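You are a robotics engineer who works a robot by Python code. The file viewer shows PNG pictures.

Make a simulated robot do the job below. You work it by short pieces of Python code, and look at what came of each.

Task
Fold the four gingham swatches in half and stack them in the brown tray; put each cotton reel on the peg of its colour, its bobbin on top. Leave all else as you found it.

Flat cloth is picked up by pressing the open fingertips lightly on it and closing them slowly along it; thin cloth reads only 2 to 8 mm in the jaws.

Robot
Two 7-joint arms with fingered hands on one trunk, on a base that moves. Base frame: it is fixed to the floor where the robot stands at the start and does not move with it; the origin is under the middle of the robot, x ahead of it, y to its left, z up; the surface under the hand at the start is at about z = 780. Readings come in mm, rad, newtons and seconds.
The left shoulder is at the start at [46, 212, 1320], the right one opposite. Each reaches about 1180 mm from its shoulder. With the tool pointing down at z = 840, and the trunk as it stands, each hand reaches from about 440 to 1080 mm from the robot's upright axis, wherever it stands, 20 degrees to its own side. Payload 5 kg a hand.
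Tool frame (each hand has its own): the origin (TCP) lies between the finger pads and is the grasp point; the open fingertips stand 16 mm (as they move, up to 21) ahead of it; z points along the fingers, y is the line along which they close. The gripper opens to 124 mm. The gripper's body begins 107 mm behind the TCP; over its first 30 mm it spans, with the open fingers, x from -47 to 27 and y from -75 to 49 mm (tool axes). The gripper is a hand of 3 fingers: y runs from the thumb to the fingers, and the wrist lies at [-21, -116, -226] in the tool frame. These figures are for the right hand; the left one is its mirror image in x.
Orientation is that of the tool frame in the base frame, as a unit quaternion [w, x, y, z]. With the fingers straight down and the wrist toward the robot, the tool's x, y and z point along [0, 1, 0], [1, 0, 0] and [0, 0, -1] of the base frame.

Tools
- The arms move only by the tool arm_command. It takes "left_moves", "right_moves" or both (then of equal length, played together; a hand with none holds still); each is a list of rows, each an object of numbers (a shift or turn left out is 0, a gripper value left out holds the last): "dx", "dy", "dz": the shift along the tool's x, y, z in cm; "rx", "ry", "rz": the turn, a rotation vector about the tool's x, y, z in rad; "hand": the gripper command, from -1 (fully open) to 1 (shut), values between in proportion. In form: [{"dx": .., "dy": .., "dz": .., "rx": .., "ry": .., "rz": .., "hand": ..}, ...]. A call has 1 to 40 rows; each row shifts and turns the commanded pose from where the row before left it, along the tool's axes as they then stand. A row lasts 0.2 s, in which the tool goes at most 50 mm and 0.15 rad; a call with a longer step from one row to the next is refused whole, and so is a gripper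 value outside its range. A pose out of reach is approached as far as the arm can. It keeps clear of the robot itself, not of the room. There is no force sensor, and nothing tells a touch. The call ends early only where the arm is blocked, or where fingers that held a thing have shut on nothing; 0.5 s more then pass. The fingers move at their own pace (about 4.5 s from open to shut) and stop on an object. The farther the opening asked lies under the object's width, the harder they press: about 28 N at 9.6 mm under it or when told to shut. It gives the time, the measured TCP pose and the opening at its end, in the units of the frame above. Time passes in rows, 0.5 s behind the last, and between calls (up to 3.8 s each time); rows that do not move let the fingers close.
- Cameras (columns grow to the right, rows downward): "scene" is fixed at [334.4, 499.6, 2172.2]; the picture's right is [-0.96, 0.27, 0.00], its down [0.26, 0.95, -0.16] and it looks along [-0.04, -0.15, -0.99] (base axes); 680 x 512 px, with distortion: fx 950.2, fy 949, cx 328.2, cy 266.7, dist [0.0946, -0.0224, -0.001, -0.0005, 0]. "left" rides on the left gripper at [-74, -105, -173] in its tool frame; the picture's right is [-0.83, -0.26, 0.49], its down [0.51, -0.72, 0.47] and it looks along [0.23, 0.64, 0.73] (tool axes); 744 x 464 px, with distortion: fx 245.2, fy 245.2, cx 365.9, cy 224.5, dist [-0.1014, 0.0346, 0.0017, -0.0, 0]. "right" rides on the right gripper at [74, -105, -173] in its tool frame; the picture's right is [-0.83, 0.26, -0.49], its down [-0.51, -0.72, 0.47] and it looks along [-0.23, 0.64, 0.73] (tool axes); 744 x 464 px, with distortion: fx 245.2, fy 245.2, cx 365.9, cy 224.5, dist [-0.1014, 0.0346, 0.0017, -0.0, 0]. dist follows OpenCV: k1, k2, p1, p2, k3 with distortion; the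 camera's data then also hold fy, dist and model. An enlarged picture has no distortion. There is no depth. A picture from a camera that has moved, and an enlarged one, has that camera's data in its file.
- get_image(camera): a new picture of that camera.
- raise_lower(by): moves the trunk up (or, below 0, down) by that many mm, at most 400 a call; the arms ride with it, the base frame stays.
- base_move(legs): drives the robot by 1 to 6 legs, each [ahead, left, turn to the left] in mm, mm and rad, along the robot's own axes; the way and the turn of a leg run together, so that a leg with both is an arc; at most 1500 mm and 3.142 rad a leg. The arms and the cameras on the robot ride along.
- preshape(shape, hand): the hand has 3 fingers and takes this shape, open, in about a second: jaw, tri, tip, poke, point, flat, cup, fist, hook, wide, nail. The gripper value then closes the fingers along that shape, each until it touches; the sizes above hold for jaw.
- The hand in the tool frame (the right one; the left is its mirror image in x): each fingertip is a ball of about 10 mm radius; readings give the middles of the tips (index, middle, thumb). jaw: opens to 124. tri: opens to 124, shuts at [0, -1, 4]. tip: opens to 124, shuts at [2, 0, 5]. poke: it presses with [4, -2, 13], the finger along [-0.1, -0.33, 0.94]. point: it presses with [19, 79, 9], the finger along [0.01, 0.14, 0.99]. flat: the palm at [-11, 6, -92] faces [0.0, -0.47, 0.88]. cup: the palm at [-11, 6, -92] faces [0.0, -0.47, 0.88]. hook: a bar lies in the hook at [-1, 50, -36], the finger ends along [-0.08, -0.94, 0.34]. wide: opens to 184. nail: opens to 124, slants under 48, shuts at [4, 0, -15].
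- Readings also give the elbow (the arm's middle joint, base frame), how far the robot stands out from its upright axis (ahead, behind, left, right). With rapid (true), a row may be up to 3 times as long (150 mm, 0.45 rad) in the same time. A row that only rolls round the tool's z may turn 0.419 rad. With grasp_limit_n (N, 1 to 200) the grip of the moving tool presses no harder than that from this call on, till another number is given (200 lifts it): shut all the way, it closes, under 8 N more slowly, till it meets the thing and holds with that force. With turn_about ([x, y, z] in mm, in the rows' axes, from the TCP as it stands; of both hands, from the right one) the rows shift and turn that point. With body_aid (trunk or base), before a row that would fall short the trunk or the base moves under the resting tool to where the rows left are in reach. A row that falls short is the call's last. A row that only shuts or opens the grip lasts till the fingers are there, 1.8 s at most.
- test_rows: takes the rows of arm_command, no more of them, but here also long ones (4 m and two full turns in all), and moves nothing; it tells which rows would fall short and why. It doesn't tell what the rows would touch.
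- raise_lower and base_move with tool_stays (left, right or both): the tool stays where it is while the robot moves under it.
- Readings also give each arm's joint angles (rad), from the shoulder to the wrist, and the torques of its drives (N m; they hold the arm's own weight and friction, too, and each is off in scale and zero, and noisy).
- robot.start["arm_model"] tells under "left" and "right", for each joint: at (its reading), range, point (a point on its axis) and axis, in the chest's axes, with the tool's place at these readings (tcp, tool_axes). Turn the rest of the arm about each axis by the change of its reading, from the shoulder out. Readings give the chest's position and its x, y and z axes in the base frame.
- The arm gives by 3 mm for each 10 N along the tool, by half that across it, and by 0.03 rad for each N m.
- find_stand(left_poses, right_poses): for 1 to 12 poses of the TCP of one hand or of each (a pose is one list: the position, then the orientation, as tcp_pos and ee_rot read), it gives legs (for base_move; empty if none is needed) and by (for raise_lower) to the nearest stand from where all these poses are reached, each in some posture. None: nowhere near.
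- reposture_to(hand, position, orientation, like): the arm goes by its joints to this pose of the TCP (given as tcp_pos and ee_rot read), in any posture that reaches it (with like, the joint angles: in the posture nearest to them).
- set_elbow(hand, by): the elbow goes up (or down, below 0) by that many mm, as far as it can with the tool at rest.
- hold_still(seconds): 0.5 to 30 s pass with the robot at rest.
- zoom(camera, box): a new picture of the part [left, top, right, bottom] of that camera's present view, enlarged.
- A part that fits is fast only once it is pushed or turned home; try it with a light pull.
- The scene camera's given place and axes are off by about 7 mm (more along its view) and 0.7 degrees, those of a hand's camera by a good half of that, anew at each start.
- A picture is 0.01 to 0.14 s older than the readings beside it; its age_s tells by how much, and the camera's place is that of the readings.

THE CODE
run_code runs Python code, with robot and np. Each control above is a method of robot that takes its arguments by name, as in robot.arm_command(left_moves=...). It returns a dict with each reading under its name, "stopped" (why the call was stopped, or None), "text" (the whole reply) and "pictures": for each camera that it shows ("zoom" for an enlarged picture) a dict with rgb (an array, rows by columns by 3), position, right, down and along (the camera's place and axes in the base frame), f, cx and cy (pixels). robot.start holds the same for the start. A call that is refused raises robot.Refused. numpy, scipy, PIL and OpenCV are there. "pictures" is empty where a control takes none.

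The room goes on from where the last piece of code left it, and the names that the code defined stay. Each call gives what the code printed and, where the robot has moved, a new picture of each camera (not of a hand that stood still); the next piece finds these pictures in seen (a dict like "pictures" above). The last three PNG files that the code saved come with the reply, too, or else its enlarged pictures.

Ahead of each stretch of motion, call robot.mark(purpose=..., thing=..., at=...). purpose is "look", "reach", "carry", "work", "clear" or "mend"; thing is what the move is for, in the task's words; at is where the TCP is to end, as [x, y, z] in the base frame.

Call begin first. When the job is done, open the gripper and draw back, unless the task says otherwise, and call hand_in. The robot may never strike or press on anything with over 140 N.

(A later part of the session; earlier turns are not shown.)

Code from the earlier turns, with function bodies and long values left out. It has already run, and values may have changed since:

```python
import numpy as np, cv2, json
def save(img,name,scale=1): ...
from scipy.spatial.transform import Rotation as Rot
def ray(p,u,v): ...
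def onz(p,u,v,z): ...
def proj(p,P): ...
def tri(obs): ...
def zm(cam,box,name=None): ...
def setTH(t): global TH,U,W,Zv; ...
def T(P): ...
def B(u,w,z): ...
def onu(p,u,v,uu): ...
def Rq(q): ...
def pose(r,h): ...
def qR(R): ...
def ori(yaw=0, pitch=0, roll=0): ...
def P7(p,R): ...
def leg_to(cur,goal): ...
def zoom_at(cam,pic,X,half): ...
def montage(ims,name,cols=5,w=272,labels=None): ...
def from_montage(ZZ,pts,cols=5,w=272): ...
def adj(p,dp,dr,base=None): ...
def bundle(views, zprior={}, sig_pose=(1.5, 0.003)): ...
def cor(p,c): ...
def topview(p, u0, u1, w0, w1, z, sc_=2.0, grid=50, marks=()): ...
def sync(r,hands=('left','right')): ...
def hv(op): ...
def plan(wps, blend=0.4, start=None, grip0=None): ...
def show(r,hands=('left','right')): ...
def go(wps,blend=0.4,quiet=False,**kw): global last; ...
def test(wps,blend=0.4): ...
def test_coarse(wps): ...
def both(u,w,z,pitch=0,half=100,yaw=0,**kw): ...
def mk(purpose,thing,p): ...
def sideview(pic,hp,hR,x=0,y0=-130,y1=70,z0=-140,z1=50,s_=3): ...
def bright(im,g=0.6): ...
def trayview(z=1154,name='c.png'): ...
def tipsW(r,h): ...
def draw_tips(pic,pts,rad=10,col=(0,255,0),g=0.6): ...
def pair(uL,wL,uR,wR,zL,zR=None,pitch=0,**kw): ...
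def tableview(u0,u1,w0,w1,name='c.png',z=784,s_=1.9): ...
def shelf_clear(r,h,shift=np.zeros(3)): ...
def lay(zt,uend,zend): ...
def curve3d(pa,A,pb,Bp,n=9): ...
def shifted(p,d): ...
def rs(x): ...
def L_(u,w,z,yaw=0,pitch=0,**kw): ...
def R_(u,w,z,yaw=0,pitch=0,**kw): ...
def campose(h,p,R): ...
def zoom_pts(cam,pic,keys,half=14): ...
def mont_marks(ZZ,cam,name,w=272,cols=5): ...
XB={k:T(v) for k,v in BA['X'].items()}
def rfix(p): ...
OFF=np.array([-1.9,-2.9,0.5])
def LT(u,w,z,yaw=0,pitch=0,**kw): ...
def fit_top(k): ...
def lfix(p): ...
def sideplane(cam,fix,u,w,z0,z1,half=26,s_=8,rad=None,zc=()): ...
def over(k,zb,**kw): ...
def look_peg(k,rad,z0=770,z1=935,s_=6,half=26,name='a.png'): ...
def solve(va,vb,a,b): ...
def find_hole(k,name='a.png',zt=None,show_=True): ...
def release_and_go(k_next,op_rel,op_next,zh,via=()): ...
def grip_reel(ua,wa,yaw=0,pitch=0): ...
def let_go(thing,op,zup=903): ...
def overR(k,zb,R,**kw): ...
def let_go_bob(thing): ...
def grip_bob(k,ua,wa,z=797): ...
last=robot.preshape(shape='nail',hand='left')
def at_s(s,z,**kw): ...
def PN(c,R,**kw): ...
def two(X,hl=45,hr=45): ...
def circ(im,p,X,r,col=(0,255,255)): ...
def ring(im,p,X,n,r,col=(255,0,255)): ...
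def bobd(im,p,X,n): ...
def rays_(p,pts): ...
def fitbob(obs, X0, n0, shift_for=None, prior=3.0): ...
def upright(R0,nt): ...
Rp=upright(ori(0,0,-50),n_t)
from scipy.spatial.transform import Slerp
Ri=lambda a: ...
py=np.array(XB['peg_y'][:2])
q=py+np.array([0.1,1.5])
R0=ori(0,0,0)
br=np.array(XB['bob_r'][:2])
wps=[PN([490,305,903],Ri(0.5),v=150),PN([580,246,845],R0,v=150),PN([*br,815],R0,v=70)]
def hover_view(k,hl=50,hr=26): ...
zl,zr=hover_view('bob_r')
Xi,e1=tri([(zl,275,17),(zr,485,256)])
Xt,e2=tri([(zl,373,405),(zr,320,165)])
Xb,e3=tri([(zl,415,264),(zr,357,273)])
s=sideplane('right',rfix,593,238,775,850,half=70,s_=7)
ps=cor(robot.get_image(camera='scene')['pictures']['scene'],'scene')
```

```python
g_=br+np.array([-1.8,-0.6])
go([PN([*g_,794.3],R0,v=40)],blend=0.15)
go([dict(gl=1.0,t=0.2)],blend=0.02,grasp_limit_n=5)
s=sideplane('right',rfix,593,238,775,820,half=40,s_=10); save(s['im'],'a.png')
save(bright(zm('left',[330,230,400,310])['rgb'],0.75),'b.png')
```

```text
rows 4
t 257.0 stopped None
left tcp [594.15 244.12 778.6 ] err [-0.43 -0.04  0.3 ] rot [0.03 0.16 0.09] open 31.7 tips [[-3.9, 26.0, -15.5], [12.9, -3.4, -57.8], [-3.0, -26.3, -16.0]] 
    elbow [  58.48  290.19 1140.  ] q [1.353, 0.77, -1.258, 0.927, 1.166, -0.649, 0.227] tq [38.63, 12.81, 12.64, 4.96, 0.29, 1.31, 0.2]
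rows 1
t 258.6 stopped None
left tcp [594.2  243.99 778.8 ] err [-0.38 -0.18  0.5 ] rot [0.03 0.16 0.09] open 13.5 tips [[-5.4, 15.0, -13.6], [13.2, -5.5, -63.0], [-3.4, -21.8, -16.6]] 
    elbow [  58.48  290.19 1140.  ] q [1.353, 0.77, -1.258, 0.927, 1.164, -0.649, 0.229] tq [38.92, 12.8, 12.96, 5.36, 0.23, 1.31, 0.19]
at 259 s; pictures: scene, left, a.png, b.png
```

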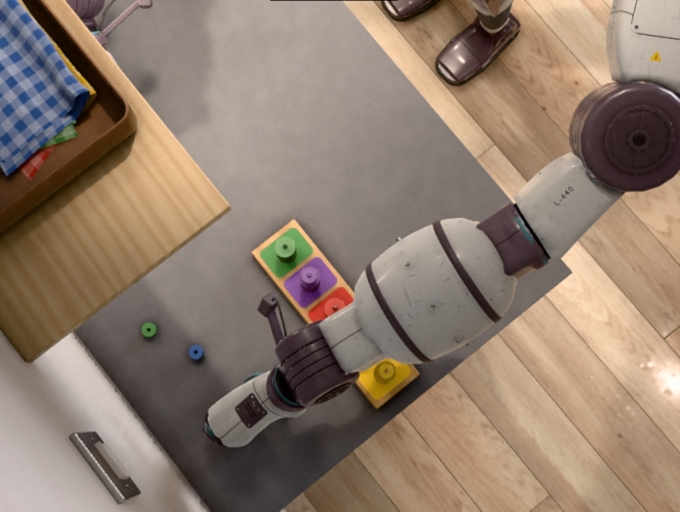

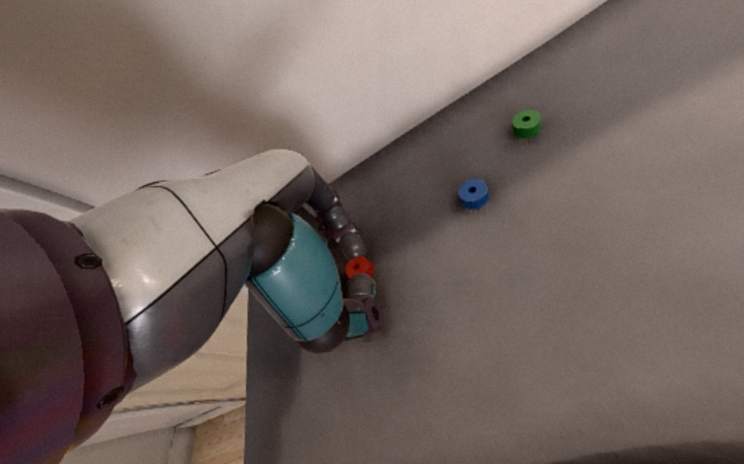

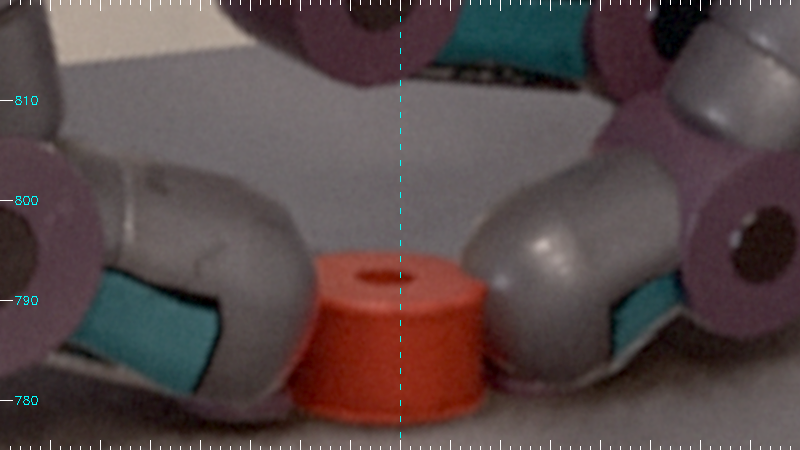

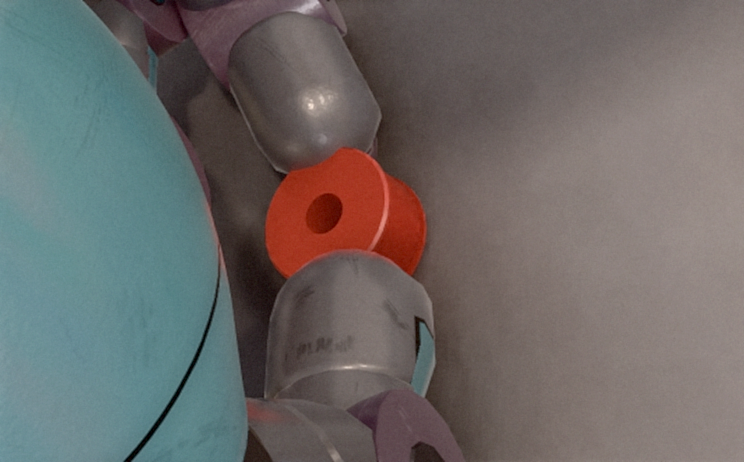

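```python
pr_=np.array(XB['peg_r'][:2])
mk('carry','red bobbin',PN([*pr_,862],R0)['left'][0])
go([PN([*g_,818],R0,v=40)],blend=0.15)
s=sideplane('right',rfix,593,238,795,840,half=40,s_=10); save(s['im'],'a.png')
save(bright(zm('left',[330,230,400,310])['rgb'],0.75),'b.png')
```

```text
rows 4
t 259.8 stopped None
left tcp [594.06 244.16 802.  ] err [-0.52 -0.    0.  ] rot [0.13 0.22 0.09] open 12.9 tips [[-5.4, 15.0, -13.6], [12.6, -4.2, -67.6], [-2.3, -21.0, -16.0]] 
    elbow [  54.78  298.61 1148.9 ] q [1.368, 0.796, -1.25, 0.974, 1.15, -0.684, 0.251] tq [39.32, 13.11, 13.17, 4.68, 0.11, 1.23, 0.13]
at 260 s; pictures: scene, left, a.png, b.png
```

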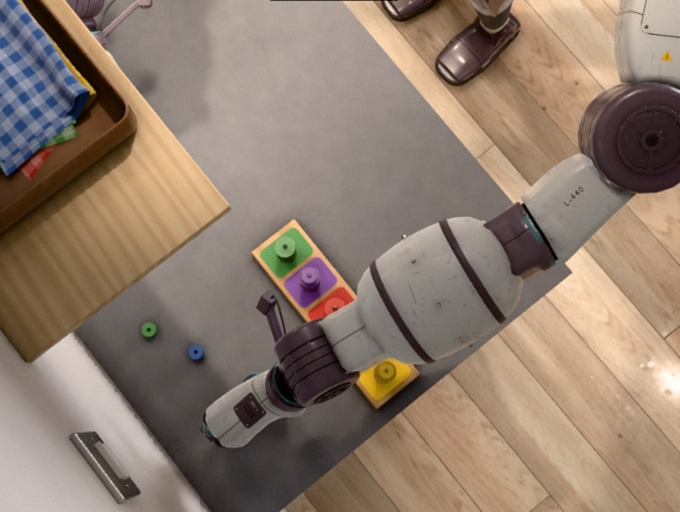

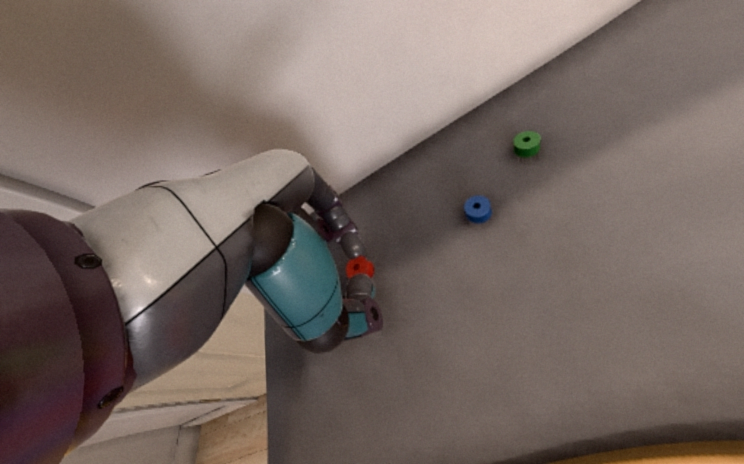

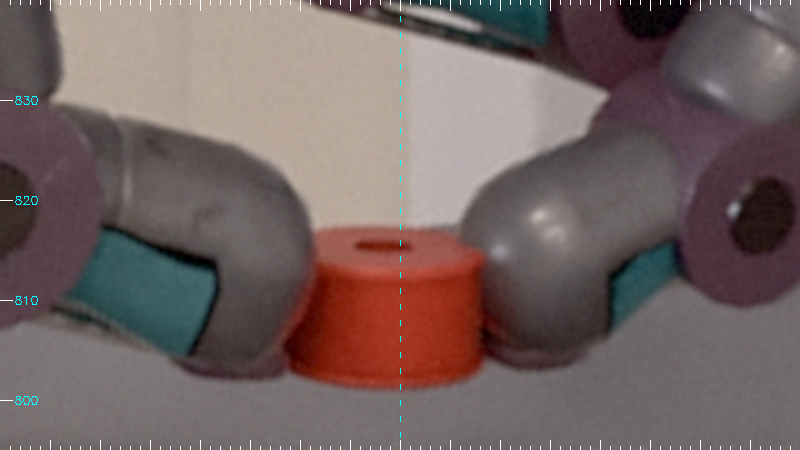

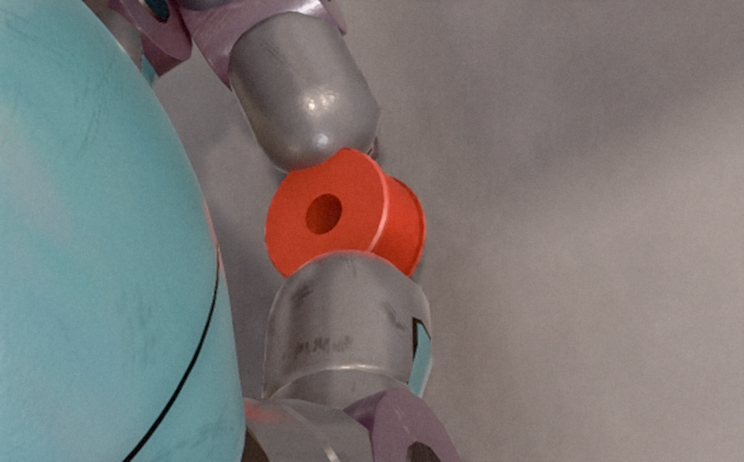

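```python
q=pr_+np.array([1.5,0.0])
go([PN([560,233,860],R0,v=110),PN([500,224,898],R0,v=130),PN([q[0]+8,q[1],898],R0,v=130),PN([*q,887.5],R0,v=40)],blend=0.4)
va,vb=look_peg('peg_r',10.3,z0=840,z1=900,s_=12,half=22)
```

```text
rows 13
t 262.7 stopped None
left tcp [412.09 219.57 872.  ] err [-0.4   0.06  0.5 ] rot [-0.13  0.19  0.02] open 12.7 tips [[-5.4, 15.0, -13.6], [12.6, -4.2, -67.6], [-2.3, -21.0, -16.0]] 
    elbow [ -92.53  418.14 1212.  ] q [1.269, 1.211, -1.257, 1.716, 0.897, -0.796, 0.723] tq [26.37, 17.86, 16.61, 5.36, -0.37, 1.0, 0.17]
e [0.56, -0.83] [0.99, -0.1]
at 263 s; pictures: scene, left, a.png
```

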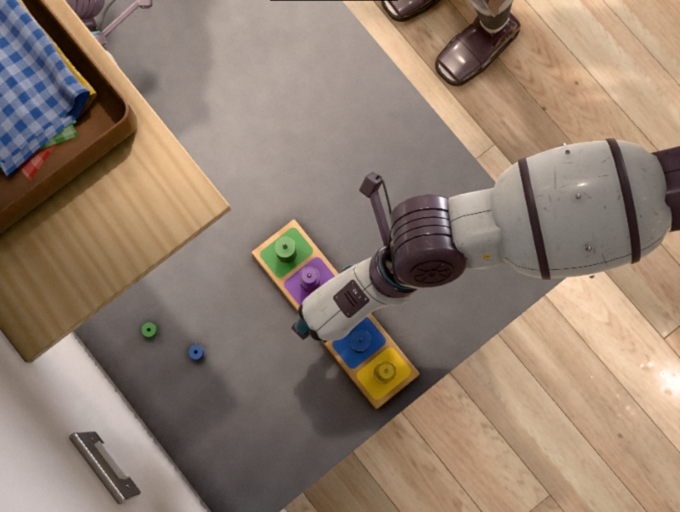

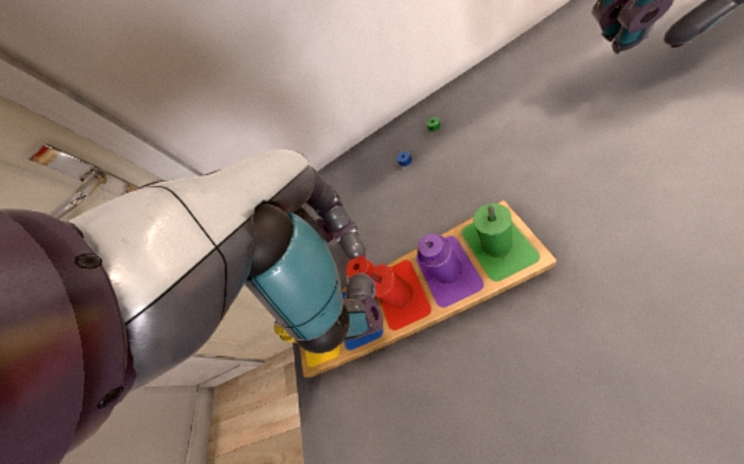

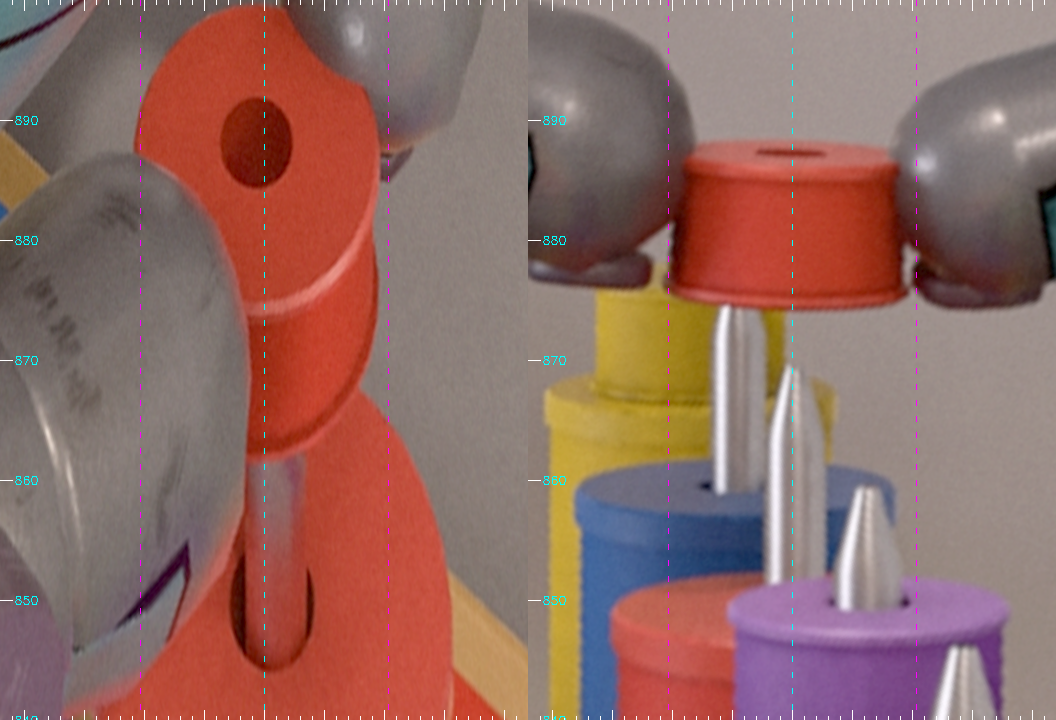

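```python
d=solve(va,vb,-1.67,-0.45); print(d); q=q-d; dq_red=q-pr_; print(dq_red)
go([PN([*q,884],R0,v=15),PN([*q,861.5],R0,v=28)],blend=0.15)
va,vb=look_peg('peg_r',10.3,z0=835,z1=880,s_=12,half=22)
```

```text
[-0.26  1.84]
[ 1.76 -1.84]
rows 7
t 264.4 stopped None
left tcp [412.6  217.27 846.  ] err [-0.15 -0.41  0.5 ] rot [-0.13  0.19  0.02] open 12.5 tips [[-5.4, 15.0, -13.6], [12.6, -4.2, -67.6], [-2.3, -21.0, -16.0]] 
    elbow [ -89.04  413.42 1201.  ] q [1.236, 1.19, -1.26, 1.689, 0.864, -0.766, 0.74] tq [26.37, 19.98, 16.32, 5.09, -0.23, 0.99, 0.19]
e [0.57, -0.82] [0.99, -0.1]
at 264 s; pictures: scene, left, a.png
```

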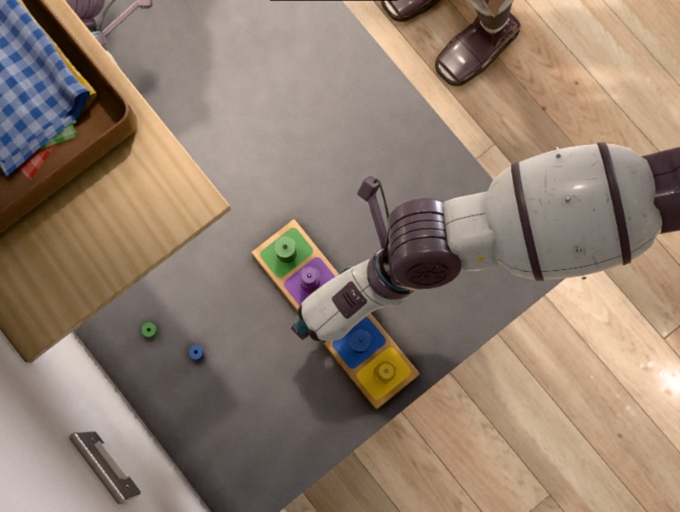

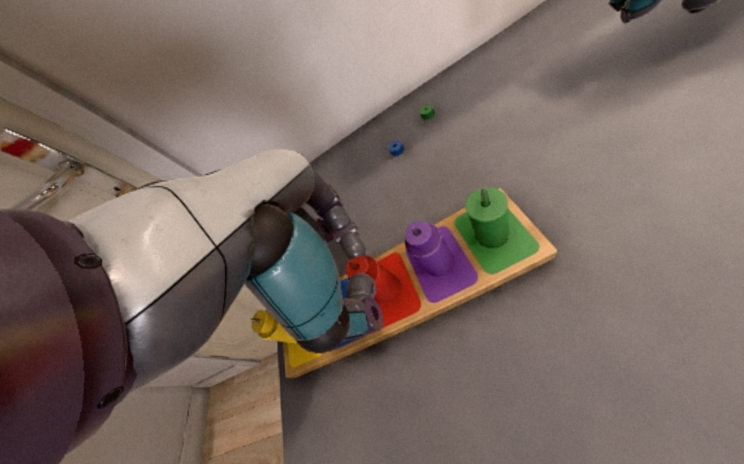

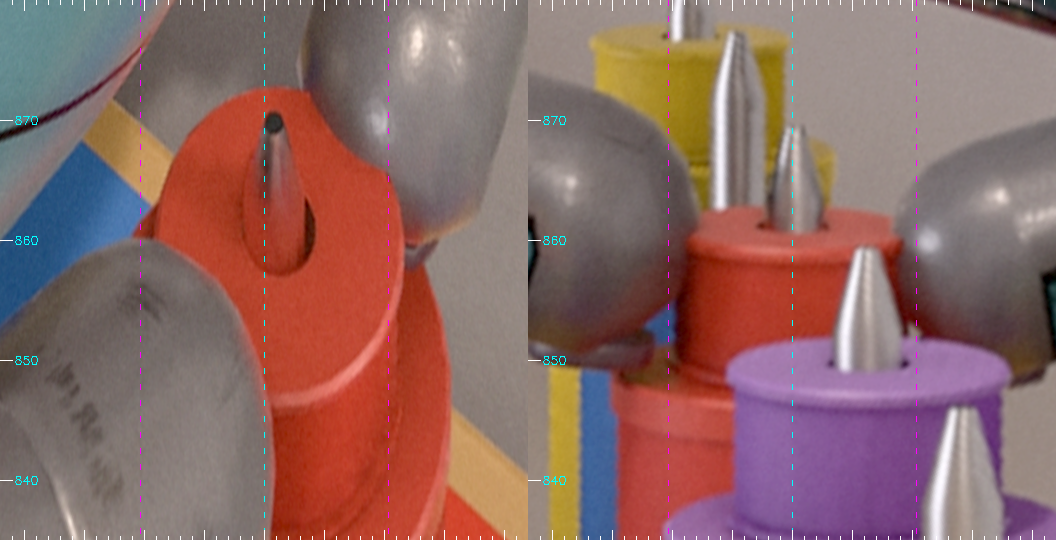

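```python
def release(thing,q):
    mk('clear',thing,PN([*q,896],R0)['left'][0])
    go([PN([*q,861.5],R0,t=0.7,gl=hv(31)),PN([*q,872],R0,v=60),PN([*q,896],R0,v=110)],blend=0.2,quiet=True)
release('red bobbin',q)
bb=np.array(XB['bob_b'][:2]); g_=bb+np.array([-1.8,-0.6])
mk('reach','blue bobbin',PN([*g_,794.3],R0)['left'][0])
go([PN([492,178,896],R0,v=170),PN([g_[0]-8,g_[1]+4,840],R0,v=170),PN([*g_,815],R0,v=70)],blend=0.4)
zl,zr=hover_view('bob_b',50,34)
ua,wa=find_hole('bob_b','c.png')
```

```text
rows 11
t 269.7 stopped None
left tcp [600.35 135.93 799.8 ] err [ 0.07 -0.75  0.8 ] rot [-0.03  0.25  0.09] open 31.0 tips [[-4.6, 26.0, -14.0], [12.7, -4.9, -56.9], [-2.3, -27.5, -16.8]] 
    elbow [  71.71  272.4  1136.8 ] q [1.365, 0.724, -1.264, 1.093, 0.942, -0.756, 0.513] tq [38.58, 11.29, 14.21, 6.74, -0.1, 1.39, 0.18]
bob_b seen at 599.3 131.4 off 0.3 0.8
at 270 s; pictures: scene, left, a.png, b.png, c.png
```

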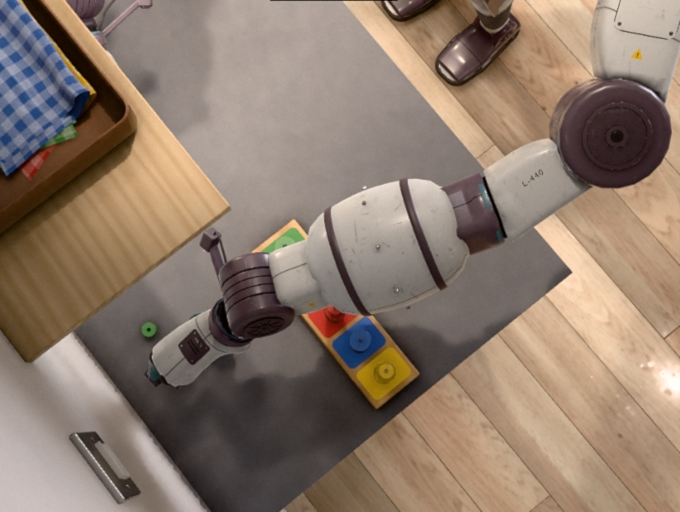

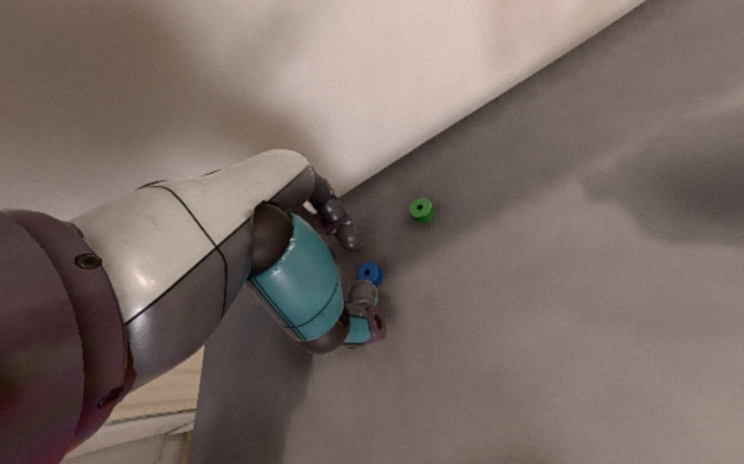

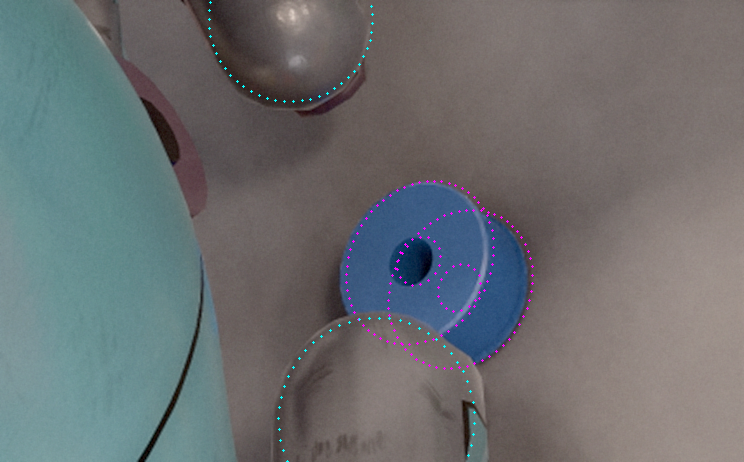

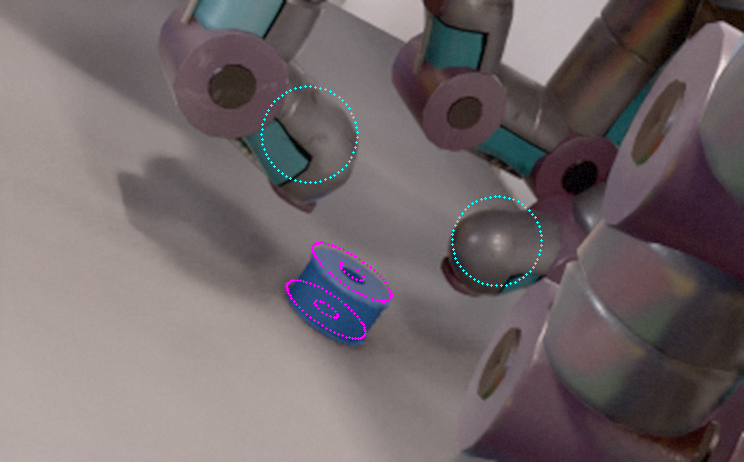

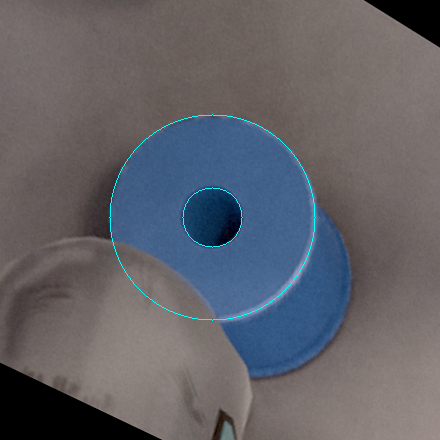

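```python
g_=g_+np.array([0.3,0.3])
go([PN([*g_,794.0],R0,v=40)],blend=0.15)
go([dict(gl=1.0,t=0.2)],blend=0.02,grasp_limit_n=5)
pb_=np.array(XB['peg_b'][:2])
assert 9<last['left_opening']<19
mk('carry','blue bobbin',PN([*pb_,862],R0)['left'][0])
go([PN([*g_,818],R0,v=40)],blend=0.15)
s=sideplane('right',rfix,*bb,795,840,half=40,s_=10); save(s['im'],'a.png')
save(bright(zm('left',[330,230,400,310])['rgb'],0.75),'b.png')
```

```text
rows 4
t 271.2 stopped None
left tcp [599.94 136.98 778.6 ] err [-0.64  0.01  0.6 ] rot [-0.06  0.1   0.09] open 31.2 tips [[-4.4, 24.8, -13.7], [12.7, -4.9, -56.9], [-2.3, -27.5, -16.8]] 
    elbow [  74.03  265.8  1130.9 ] q [1.356, 0.709, -1.286, 1.054, 0.948, -0.714, 0.511] tq [38.53, 10.05, 12.79, 5.08, -0.01, 1.03, 0.2]
rows 1
t 272.8 stopped None
left tcp [599.77 136.84 778.1 ] err [-0.81 -0.14  0.1 ] rot [-0.03  0.25  0.09] open 13.7 tips [[-5.1, 14.6, -14.0], [13.6, -5.3, -64.0], [-3.3, -19.9, -15.7]] 
    elbow [  74.03  265.8  1130.9 ] q [1.356, 0.709, -1.286, 1.054, 0.948, -0.714, 0.511] tq [38.23, 10.71, 12.84, 6.61, -0.05, 1.13, 0.13]
rows 4
t 274.0 stopped None
left tcp [600.14 136.46 800.8 ] err [-0.44 -0.52 -1.2 ] rot [-0.03  0.25  0.09] open 12.7 tips [[-5.1, 14.6, -14.0], [13.8, -3.7, -69.4], [-3.3, -19.9, -15.7]] 
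    elbow [  72.08  273.23 1139.  ] q [1.372, 0.728, -1.276, 1.094, 0.946, -0.752, 0.518] tq [39.5, 11.32, 14.18, 6.54, -0.04, 1.15, 0.23]
at 274 s; pictures: scene, left, a.png, b.png
```

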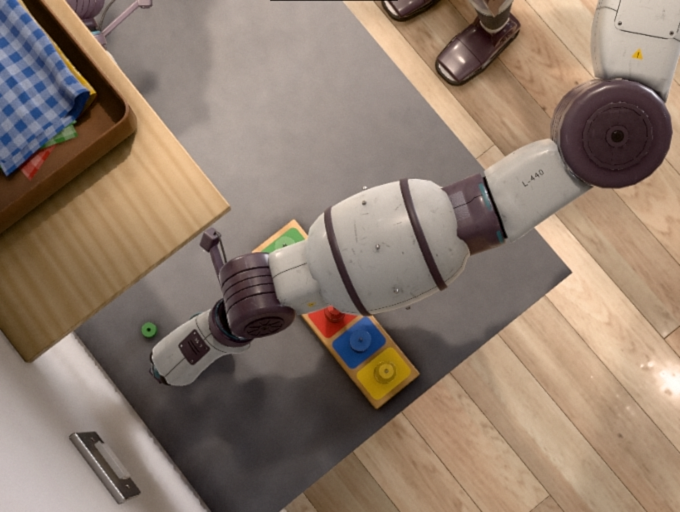

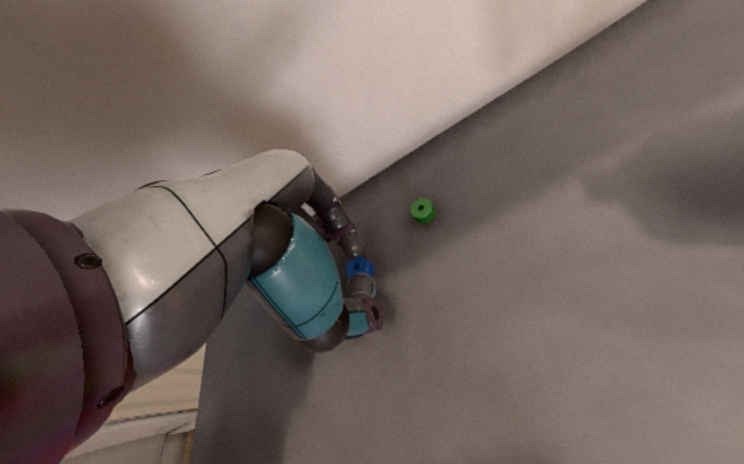

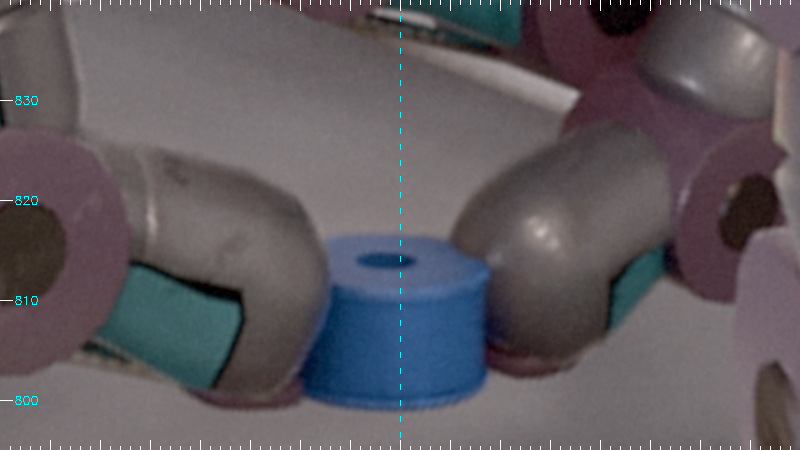

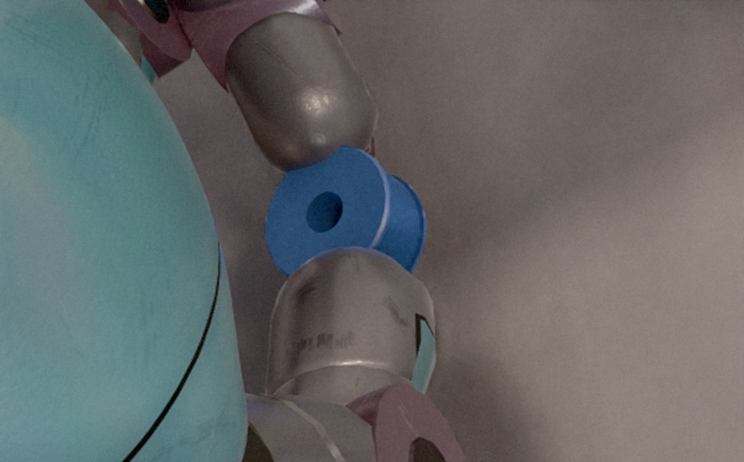

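```python
q=pb_+dq_red
go([PN([565,165,858],R0,v=120),PN([500,215,898],R0,v=140),PN([q[0]+7,q[1]-4,898],R0,v=140),PN([*q,886],R0,v=40)],blend=0.4)
va,vb=look_peg('peg_b',10.3,z0=840,z1=900,s_=12,half=22)
```

```text
rows 14
t 277.3 stopped None
left tcp [412.11 273.92 869.4 ] err [-0.98 -0.03 -0.6 ] rot [-0.03  0.25  0.09] open 12.7 tips [[-5.1, 14.6, -14.0], [13.8, -3.7, -69.4], [-3.3, -19.9, -15.7]] 
    elbow [-107.41  426.27 1220.9 ] q [1.255, 1.25, -1.248, 1.641, 1.0, -0.728, 0.592] tq [26.06, 20.49, 16.89, 4.64, -0.04, 1.09, 0.21]
e [0.57, -0.82] [1.0, -0.09]
at 277 s; pictures: scene, left, a.png
```

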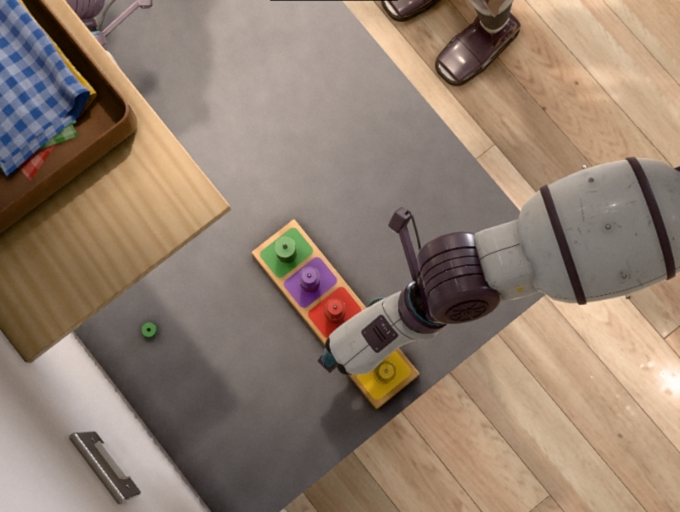

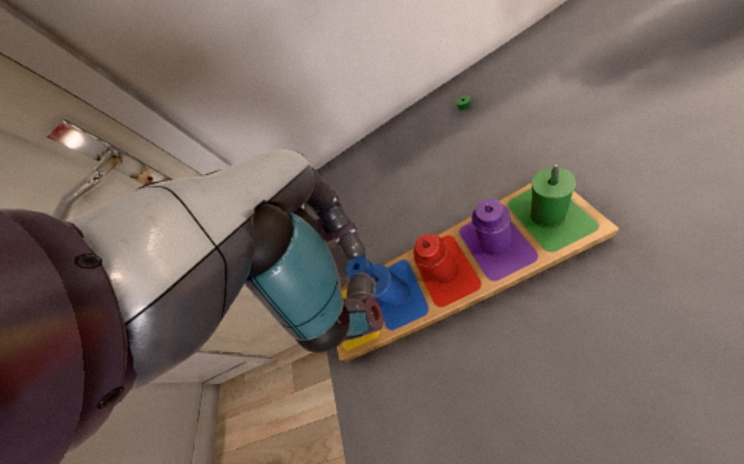

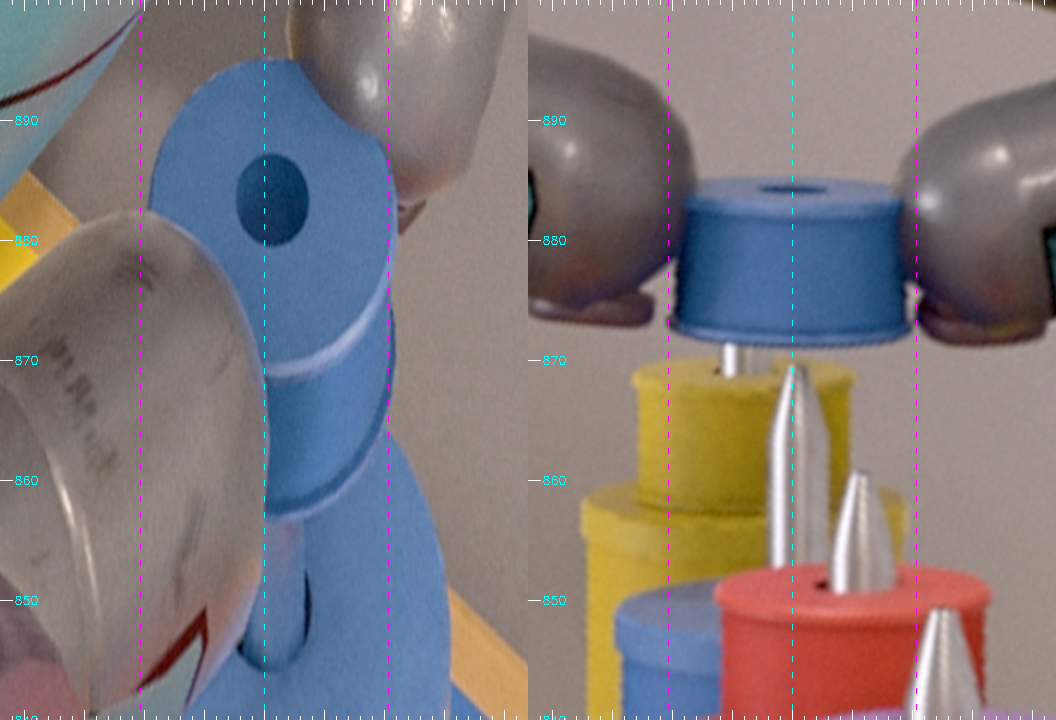

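```python
d=solve(va,vb,-0.15,-0.6); print(d); q=q-d
go([PN([*q,884],R0,v=15),PN([*q,862.3],R0,v=28)],blend=0.15)
va,vb=look_peg('peg_b',10.3,z0=835,z1=880,s_=12,half=22)
# check of the shelf for the green bobbin: look at the wrist and camera against the shelf
pr=robot.get_image(camera='right')['pictures']['right']; save(bright(pr['rgb'],0.8),'b.png')
```

```text
[-0.63 -0.25]
rows 6
t 278.8 stopped None
left tcp [413.3  274.38 846.3 ] err [-0.41  0.18 -0.  ] rot [-0.03  0.25  0.09] open 12.7 tips [[-5.1, 14.6, -14.0], [13.8, -3.7, -69.4], [-3.4, -21.4, -15.6]] 
    elbow [-102.78  421.92 1210.9 ] q [1.229, 1.23, -1.251, 1.611, 0.979, -0.696, 0.599] tq [25.67, 21.02, 16.74, 5.01, -0.22, 1.28, 0.1]
e [0.57, -0.82] [1.0, -0.09]
at 279 s; pictures: scene, left, a.png, b.png
```

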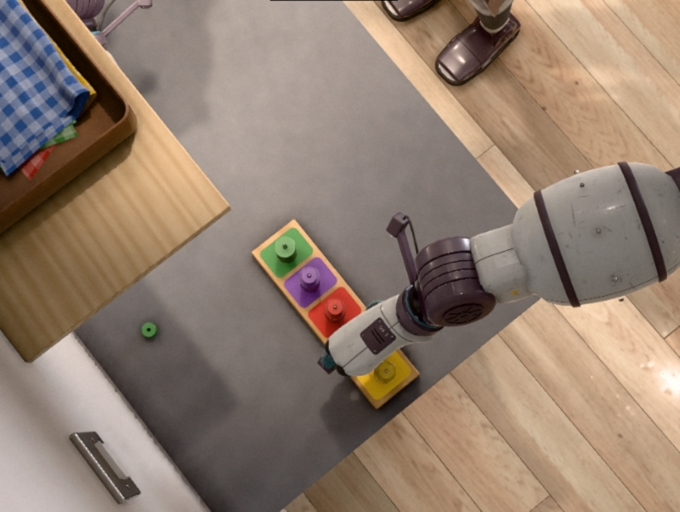

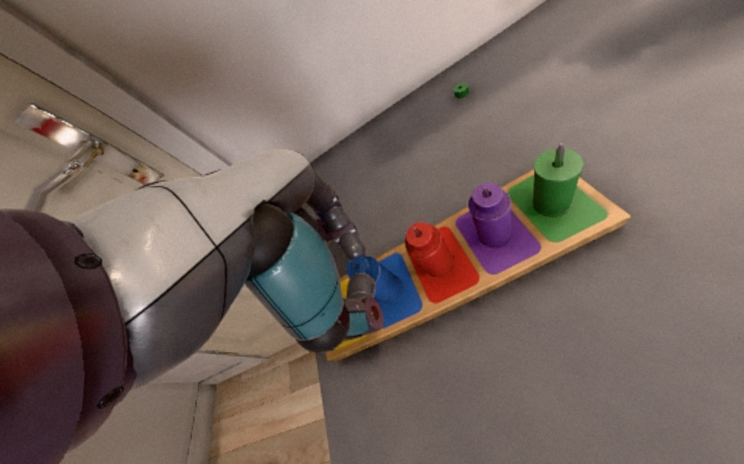

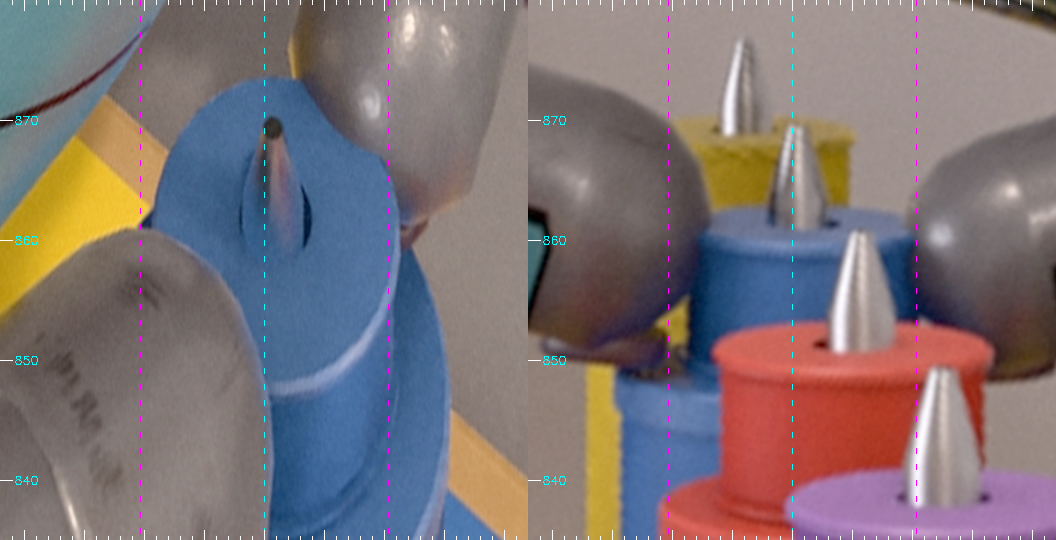

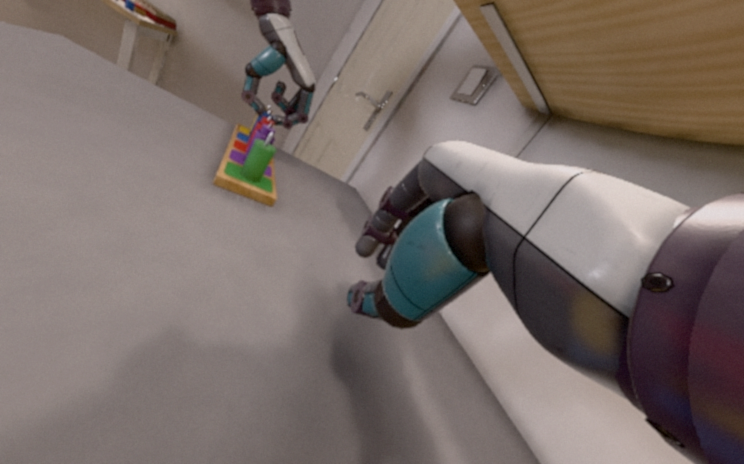

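```python
dq_b=q-pb_
mk('clear','blue bobbin',PN([*q,896],R0)['left'][0])
go([PN([*q,862.3],R0,t=0.7,gl=hv(31)),PN([*q,872],R0,v=60),PN([*q,896],R0,v=110)],blend=0.2,quiet=True)
bg=np.array(XB['bob_g'][:2]); g_=bg+np.array([-1.6,-0.4])
wps=[PN([495,215,896],R0,v=170),PN([585,135,828],R0,v=170),PN([g_[0]-6,g_[1]+9,817],R0,v=120),PN([*g_,815],R0,v=50)]
out,_,_=plan(wps,0.4); t=robot.test_rows(**out)['text']; print(t)
assert 'every row is in reach' in t
mk('reach','green bobbin',PN([*g_,794.3],R0)['left'][0])
go(wps,blend=0.4)
zl,zr=hover_view('bob_g',50,40)
ua,wa=find_hole('bob_g','c.png')
```

```text
every row is in reach
left fingertips at the last pose, as now bent (base frame): [[576.0, 326.0, 814.0], [541.0, 329.0, 856.0], [528.0, 305.0, 815.0]]
rows 14
t 284.6 stopped None
left tcp [633.06  68.06 798.5 ] err [ 0.02 -0.71 -0.5 ] rot [-0.03  0.25  0.02] open 31.4 tips [[-4.2, 25.0, -14.8], [13.0, -4.9, -57.8], [-3.0, -25.6, -15.6]] 
    elbow [ 108.59  219.86 1132.  ] q [1.401, 0.593, -1.283, 0.993, 0.901, -0.775, 0.555] tq [42.8, 7.9, 13.52, 7.0, -0.11, 1.19, 0.28]
bob_g seen at 632.1 64.0 off 0.6 1.5
at 285 s; pictures: scene, left, a.png, b.png, c.png
```

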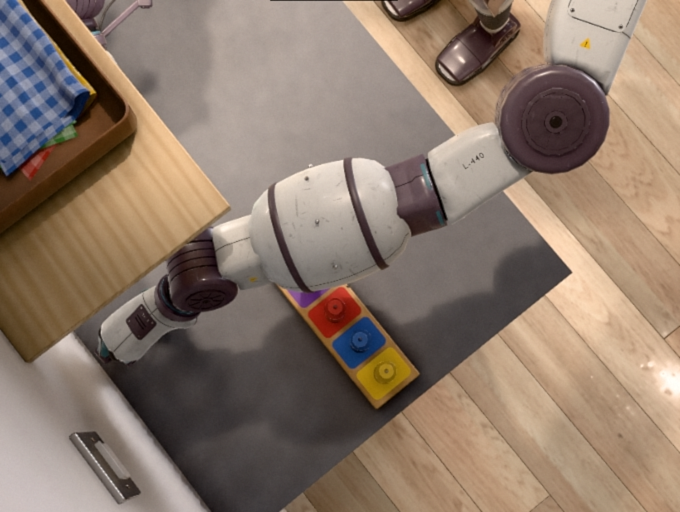

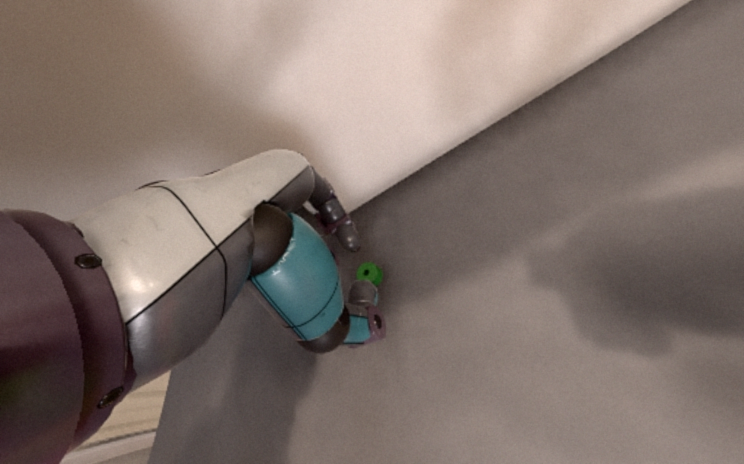

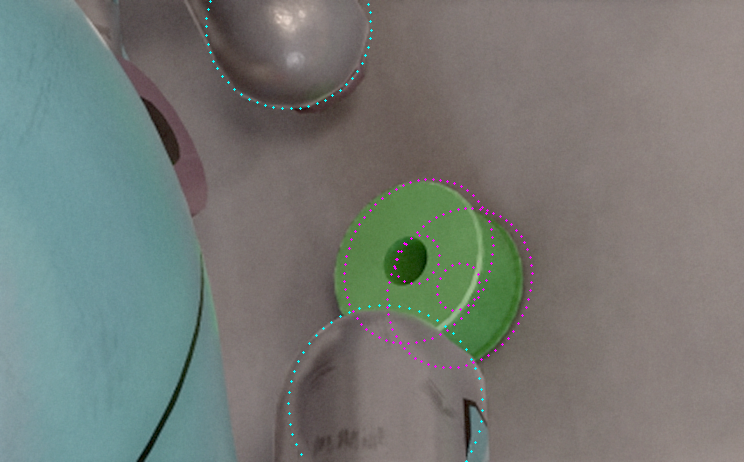

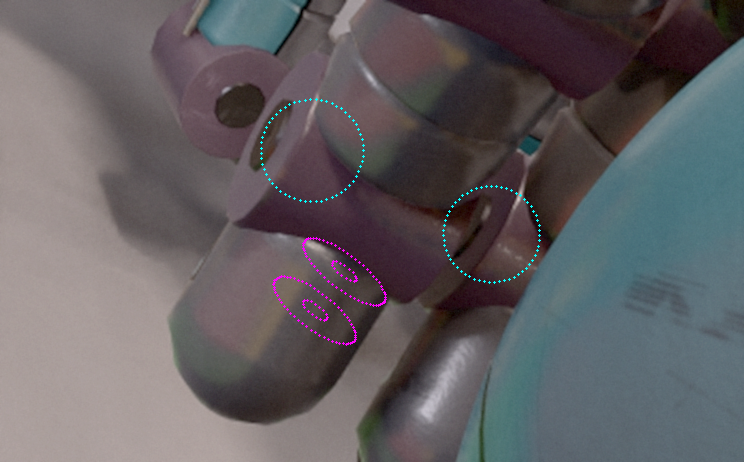

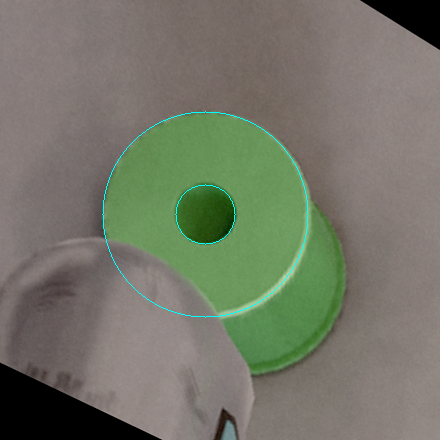

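```python
g_=bg+np.array([-1.5,0.2])
go([PN([*g_,794.5],R0,v=40)],blend=0.15)
go([dict(gl=1.0,t=0.2)],blend=0.02,grasp_limit_n=5)
pg_=np.array(XB['peg_g'][:2])
assert 9<last['left_opening']<19
mk('carry','green bobbin',PN([*pg_,862],R0)['left'][0])
go([PN([*g_,816],R0,v=40)],blend=0.15)
save(bright(zm('left',[330,230,400,310])['rgb'],0.75),'b.png')
```

```text
rows 4
t 285.9 stopped None
left tcp [632.41  68.57 778.2 ] err [-0.73 -0.81 -0.3 ] rot [-0.03  0.25  0.09] open 31.5 tips [[-4.2, 25.0, -14.8], [13.0, -4.9, -57.8], [-3.0, -25.6, -15.6]] 
    elbow [ 108.23  212.14 1123.1 ] q [1.382, 0.574, -1.279, 0.955, 0.895, -0.744, 0.545] tq [41.88, 7.16, 12.0, 6.56, -0.26, 1.27, 0.24]
rows 1
t 287.5 stopped None
left tcp [632.31  68.61 778.2 ] err [-0.82 -0.77 -0.3 ] rot [-0.03  0.25  0.09] open 14.6 tips [[-5.6, 16.1, -14.6], [13.6, -3.5, -64.1], [-2.2, -20.6, -17.5]] 
    elbow [ 108.23  212.14 1123.1 ] q [1.382, 0.574, -1.279, 0.956, 0.895, -0.744, 0.545] tq [42.64, 7.07, 11.98, 5.87, -0.1, 1.18, 0.2]
rows 4
t 288.8 stopped None
left tcp [632.9   68.45 799.3 ] err [-0.23 -0.92 -0.7 ] rot [-0.03  0.25  0.09] open 14.4 tips [[-5.2, 15.9, -14.5], [13.1, -3.8, -69.3], [-2.5, -22.0, -16.2]] 
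    elbow [ 107.62  220.4  1131.  ] q [1.396, 0.593, -1.271, 0.997, 0.894, -0.778, 0.552] tq [42.54, 7.72, 12.68, 6.48, 0.02, 1.19, 0.15]
at 289 s; pictures: scene, left, b.png
```

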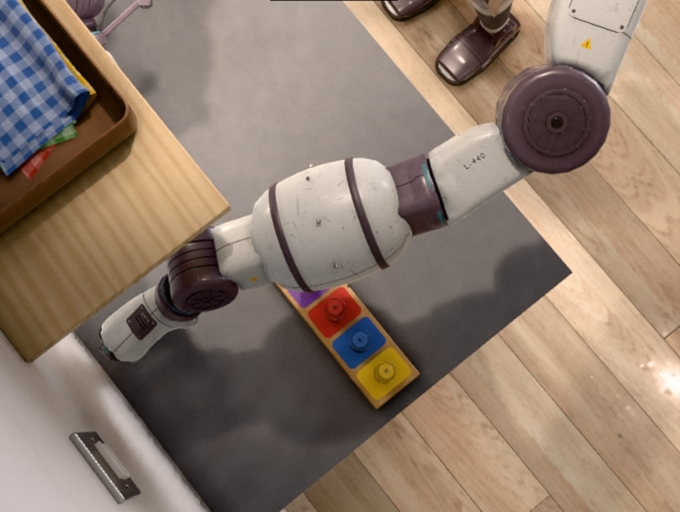

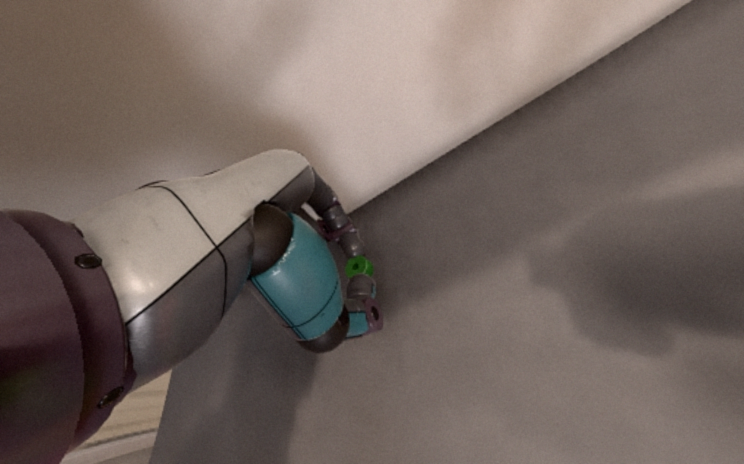

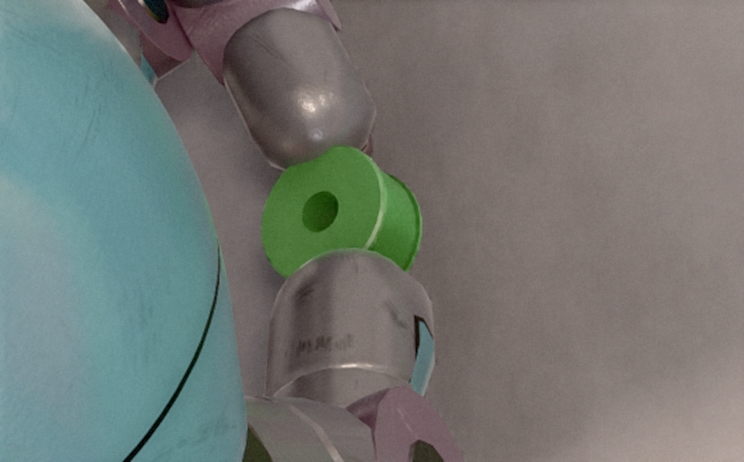

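```python
q=pg_+np.array([1.8,-1.9])
go([PN([585,122,830],R0,v=120),PN([500,128,898],R0,v=130),PN([q[0]+7,q[1]+2,898],R0,v=130),PN([*q,886.5],R0,v=40)],blend=0.4)
va,vb=look_peg('peg_g',10.3,z0=840,z1=900,s_=12,half=22)
```

```text
rows 15
t 292.1 stopped None
left tcp [411.69 104.14 870.4 ] err [-0.15 -0.89 -0.1 ] rot [0.03 0.16 0.02] open 14.4 tips [[-5.2, 15.9, -14.5], [13.1, -3.8, -69.3], [-2.5, -22.0, -16.2]] 
    elbow [ -49.28  389.35 1180.9 ] q [1.269, 1.086, -1.258, 1.824, 0.726, -0.96, 0.932] tq [28.82, 14.61, 16.4, 5.86, -0.42, 0.98, 0.16]
e [0.57, -0.82] [0.99, -0.13]
at 292 s; pictures: scene, left, a.png
```

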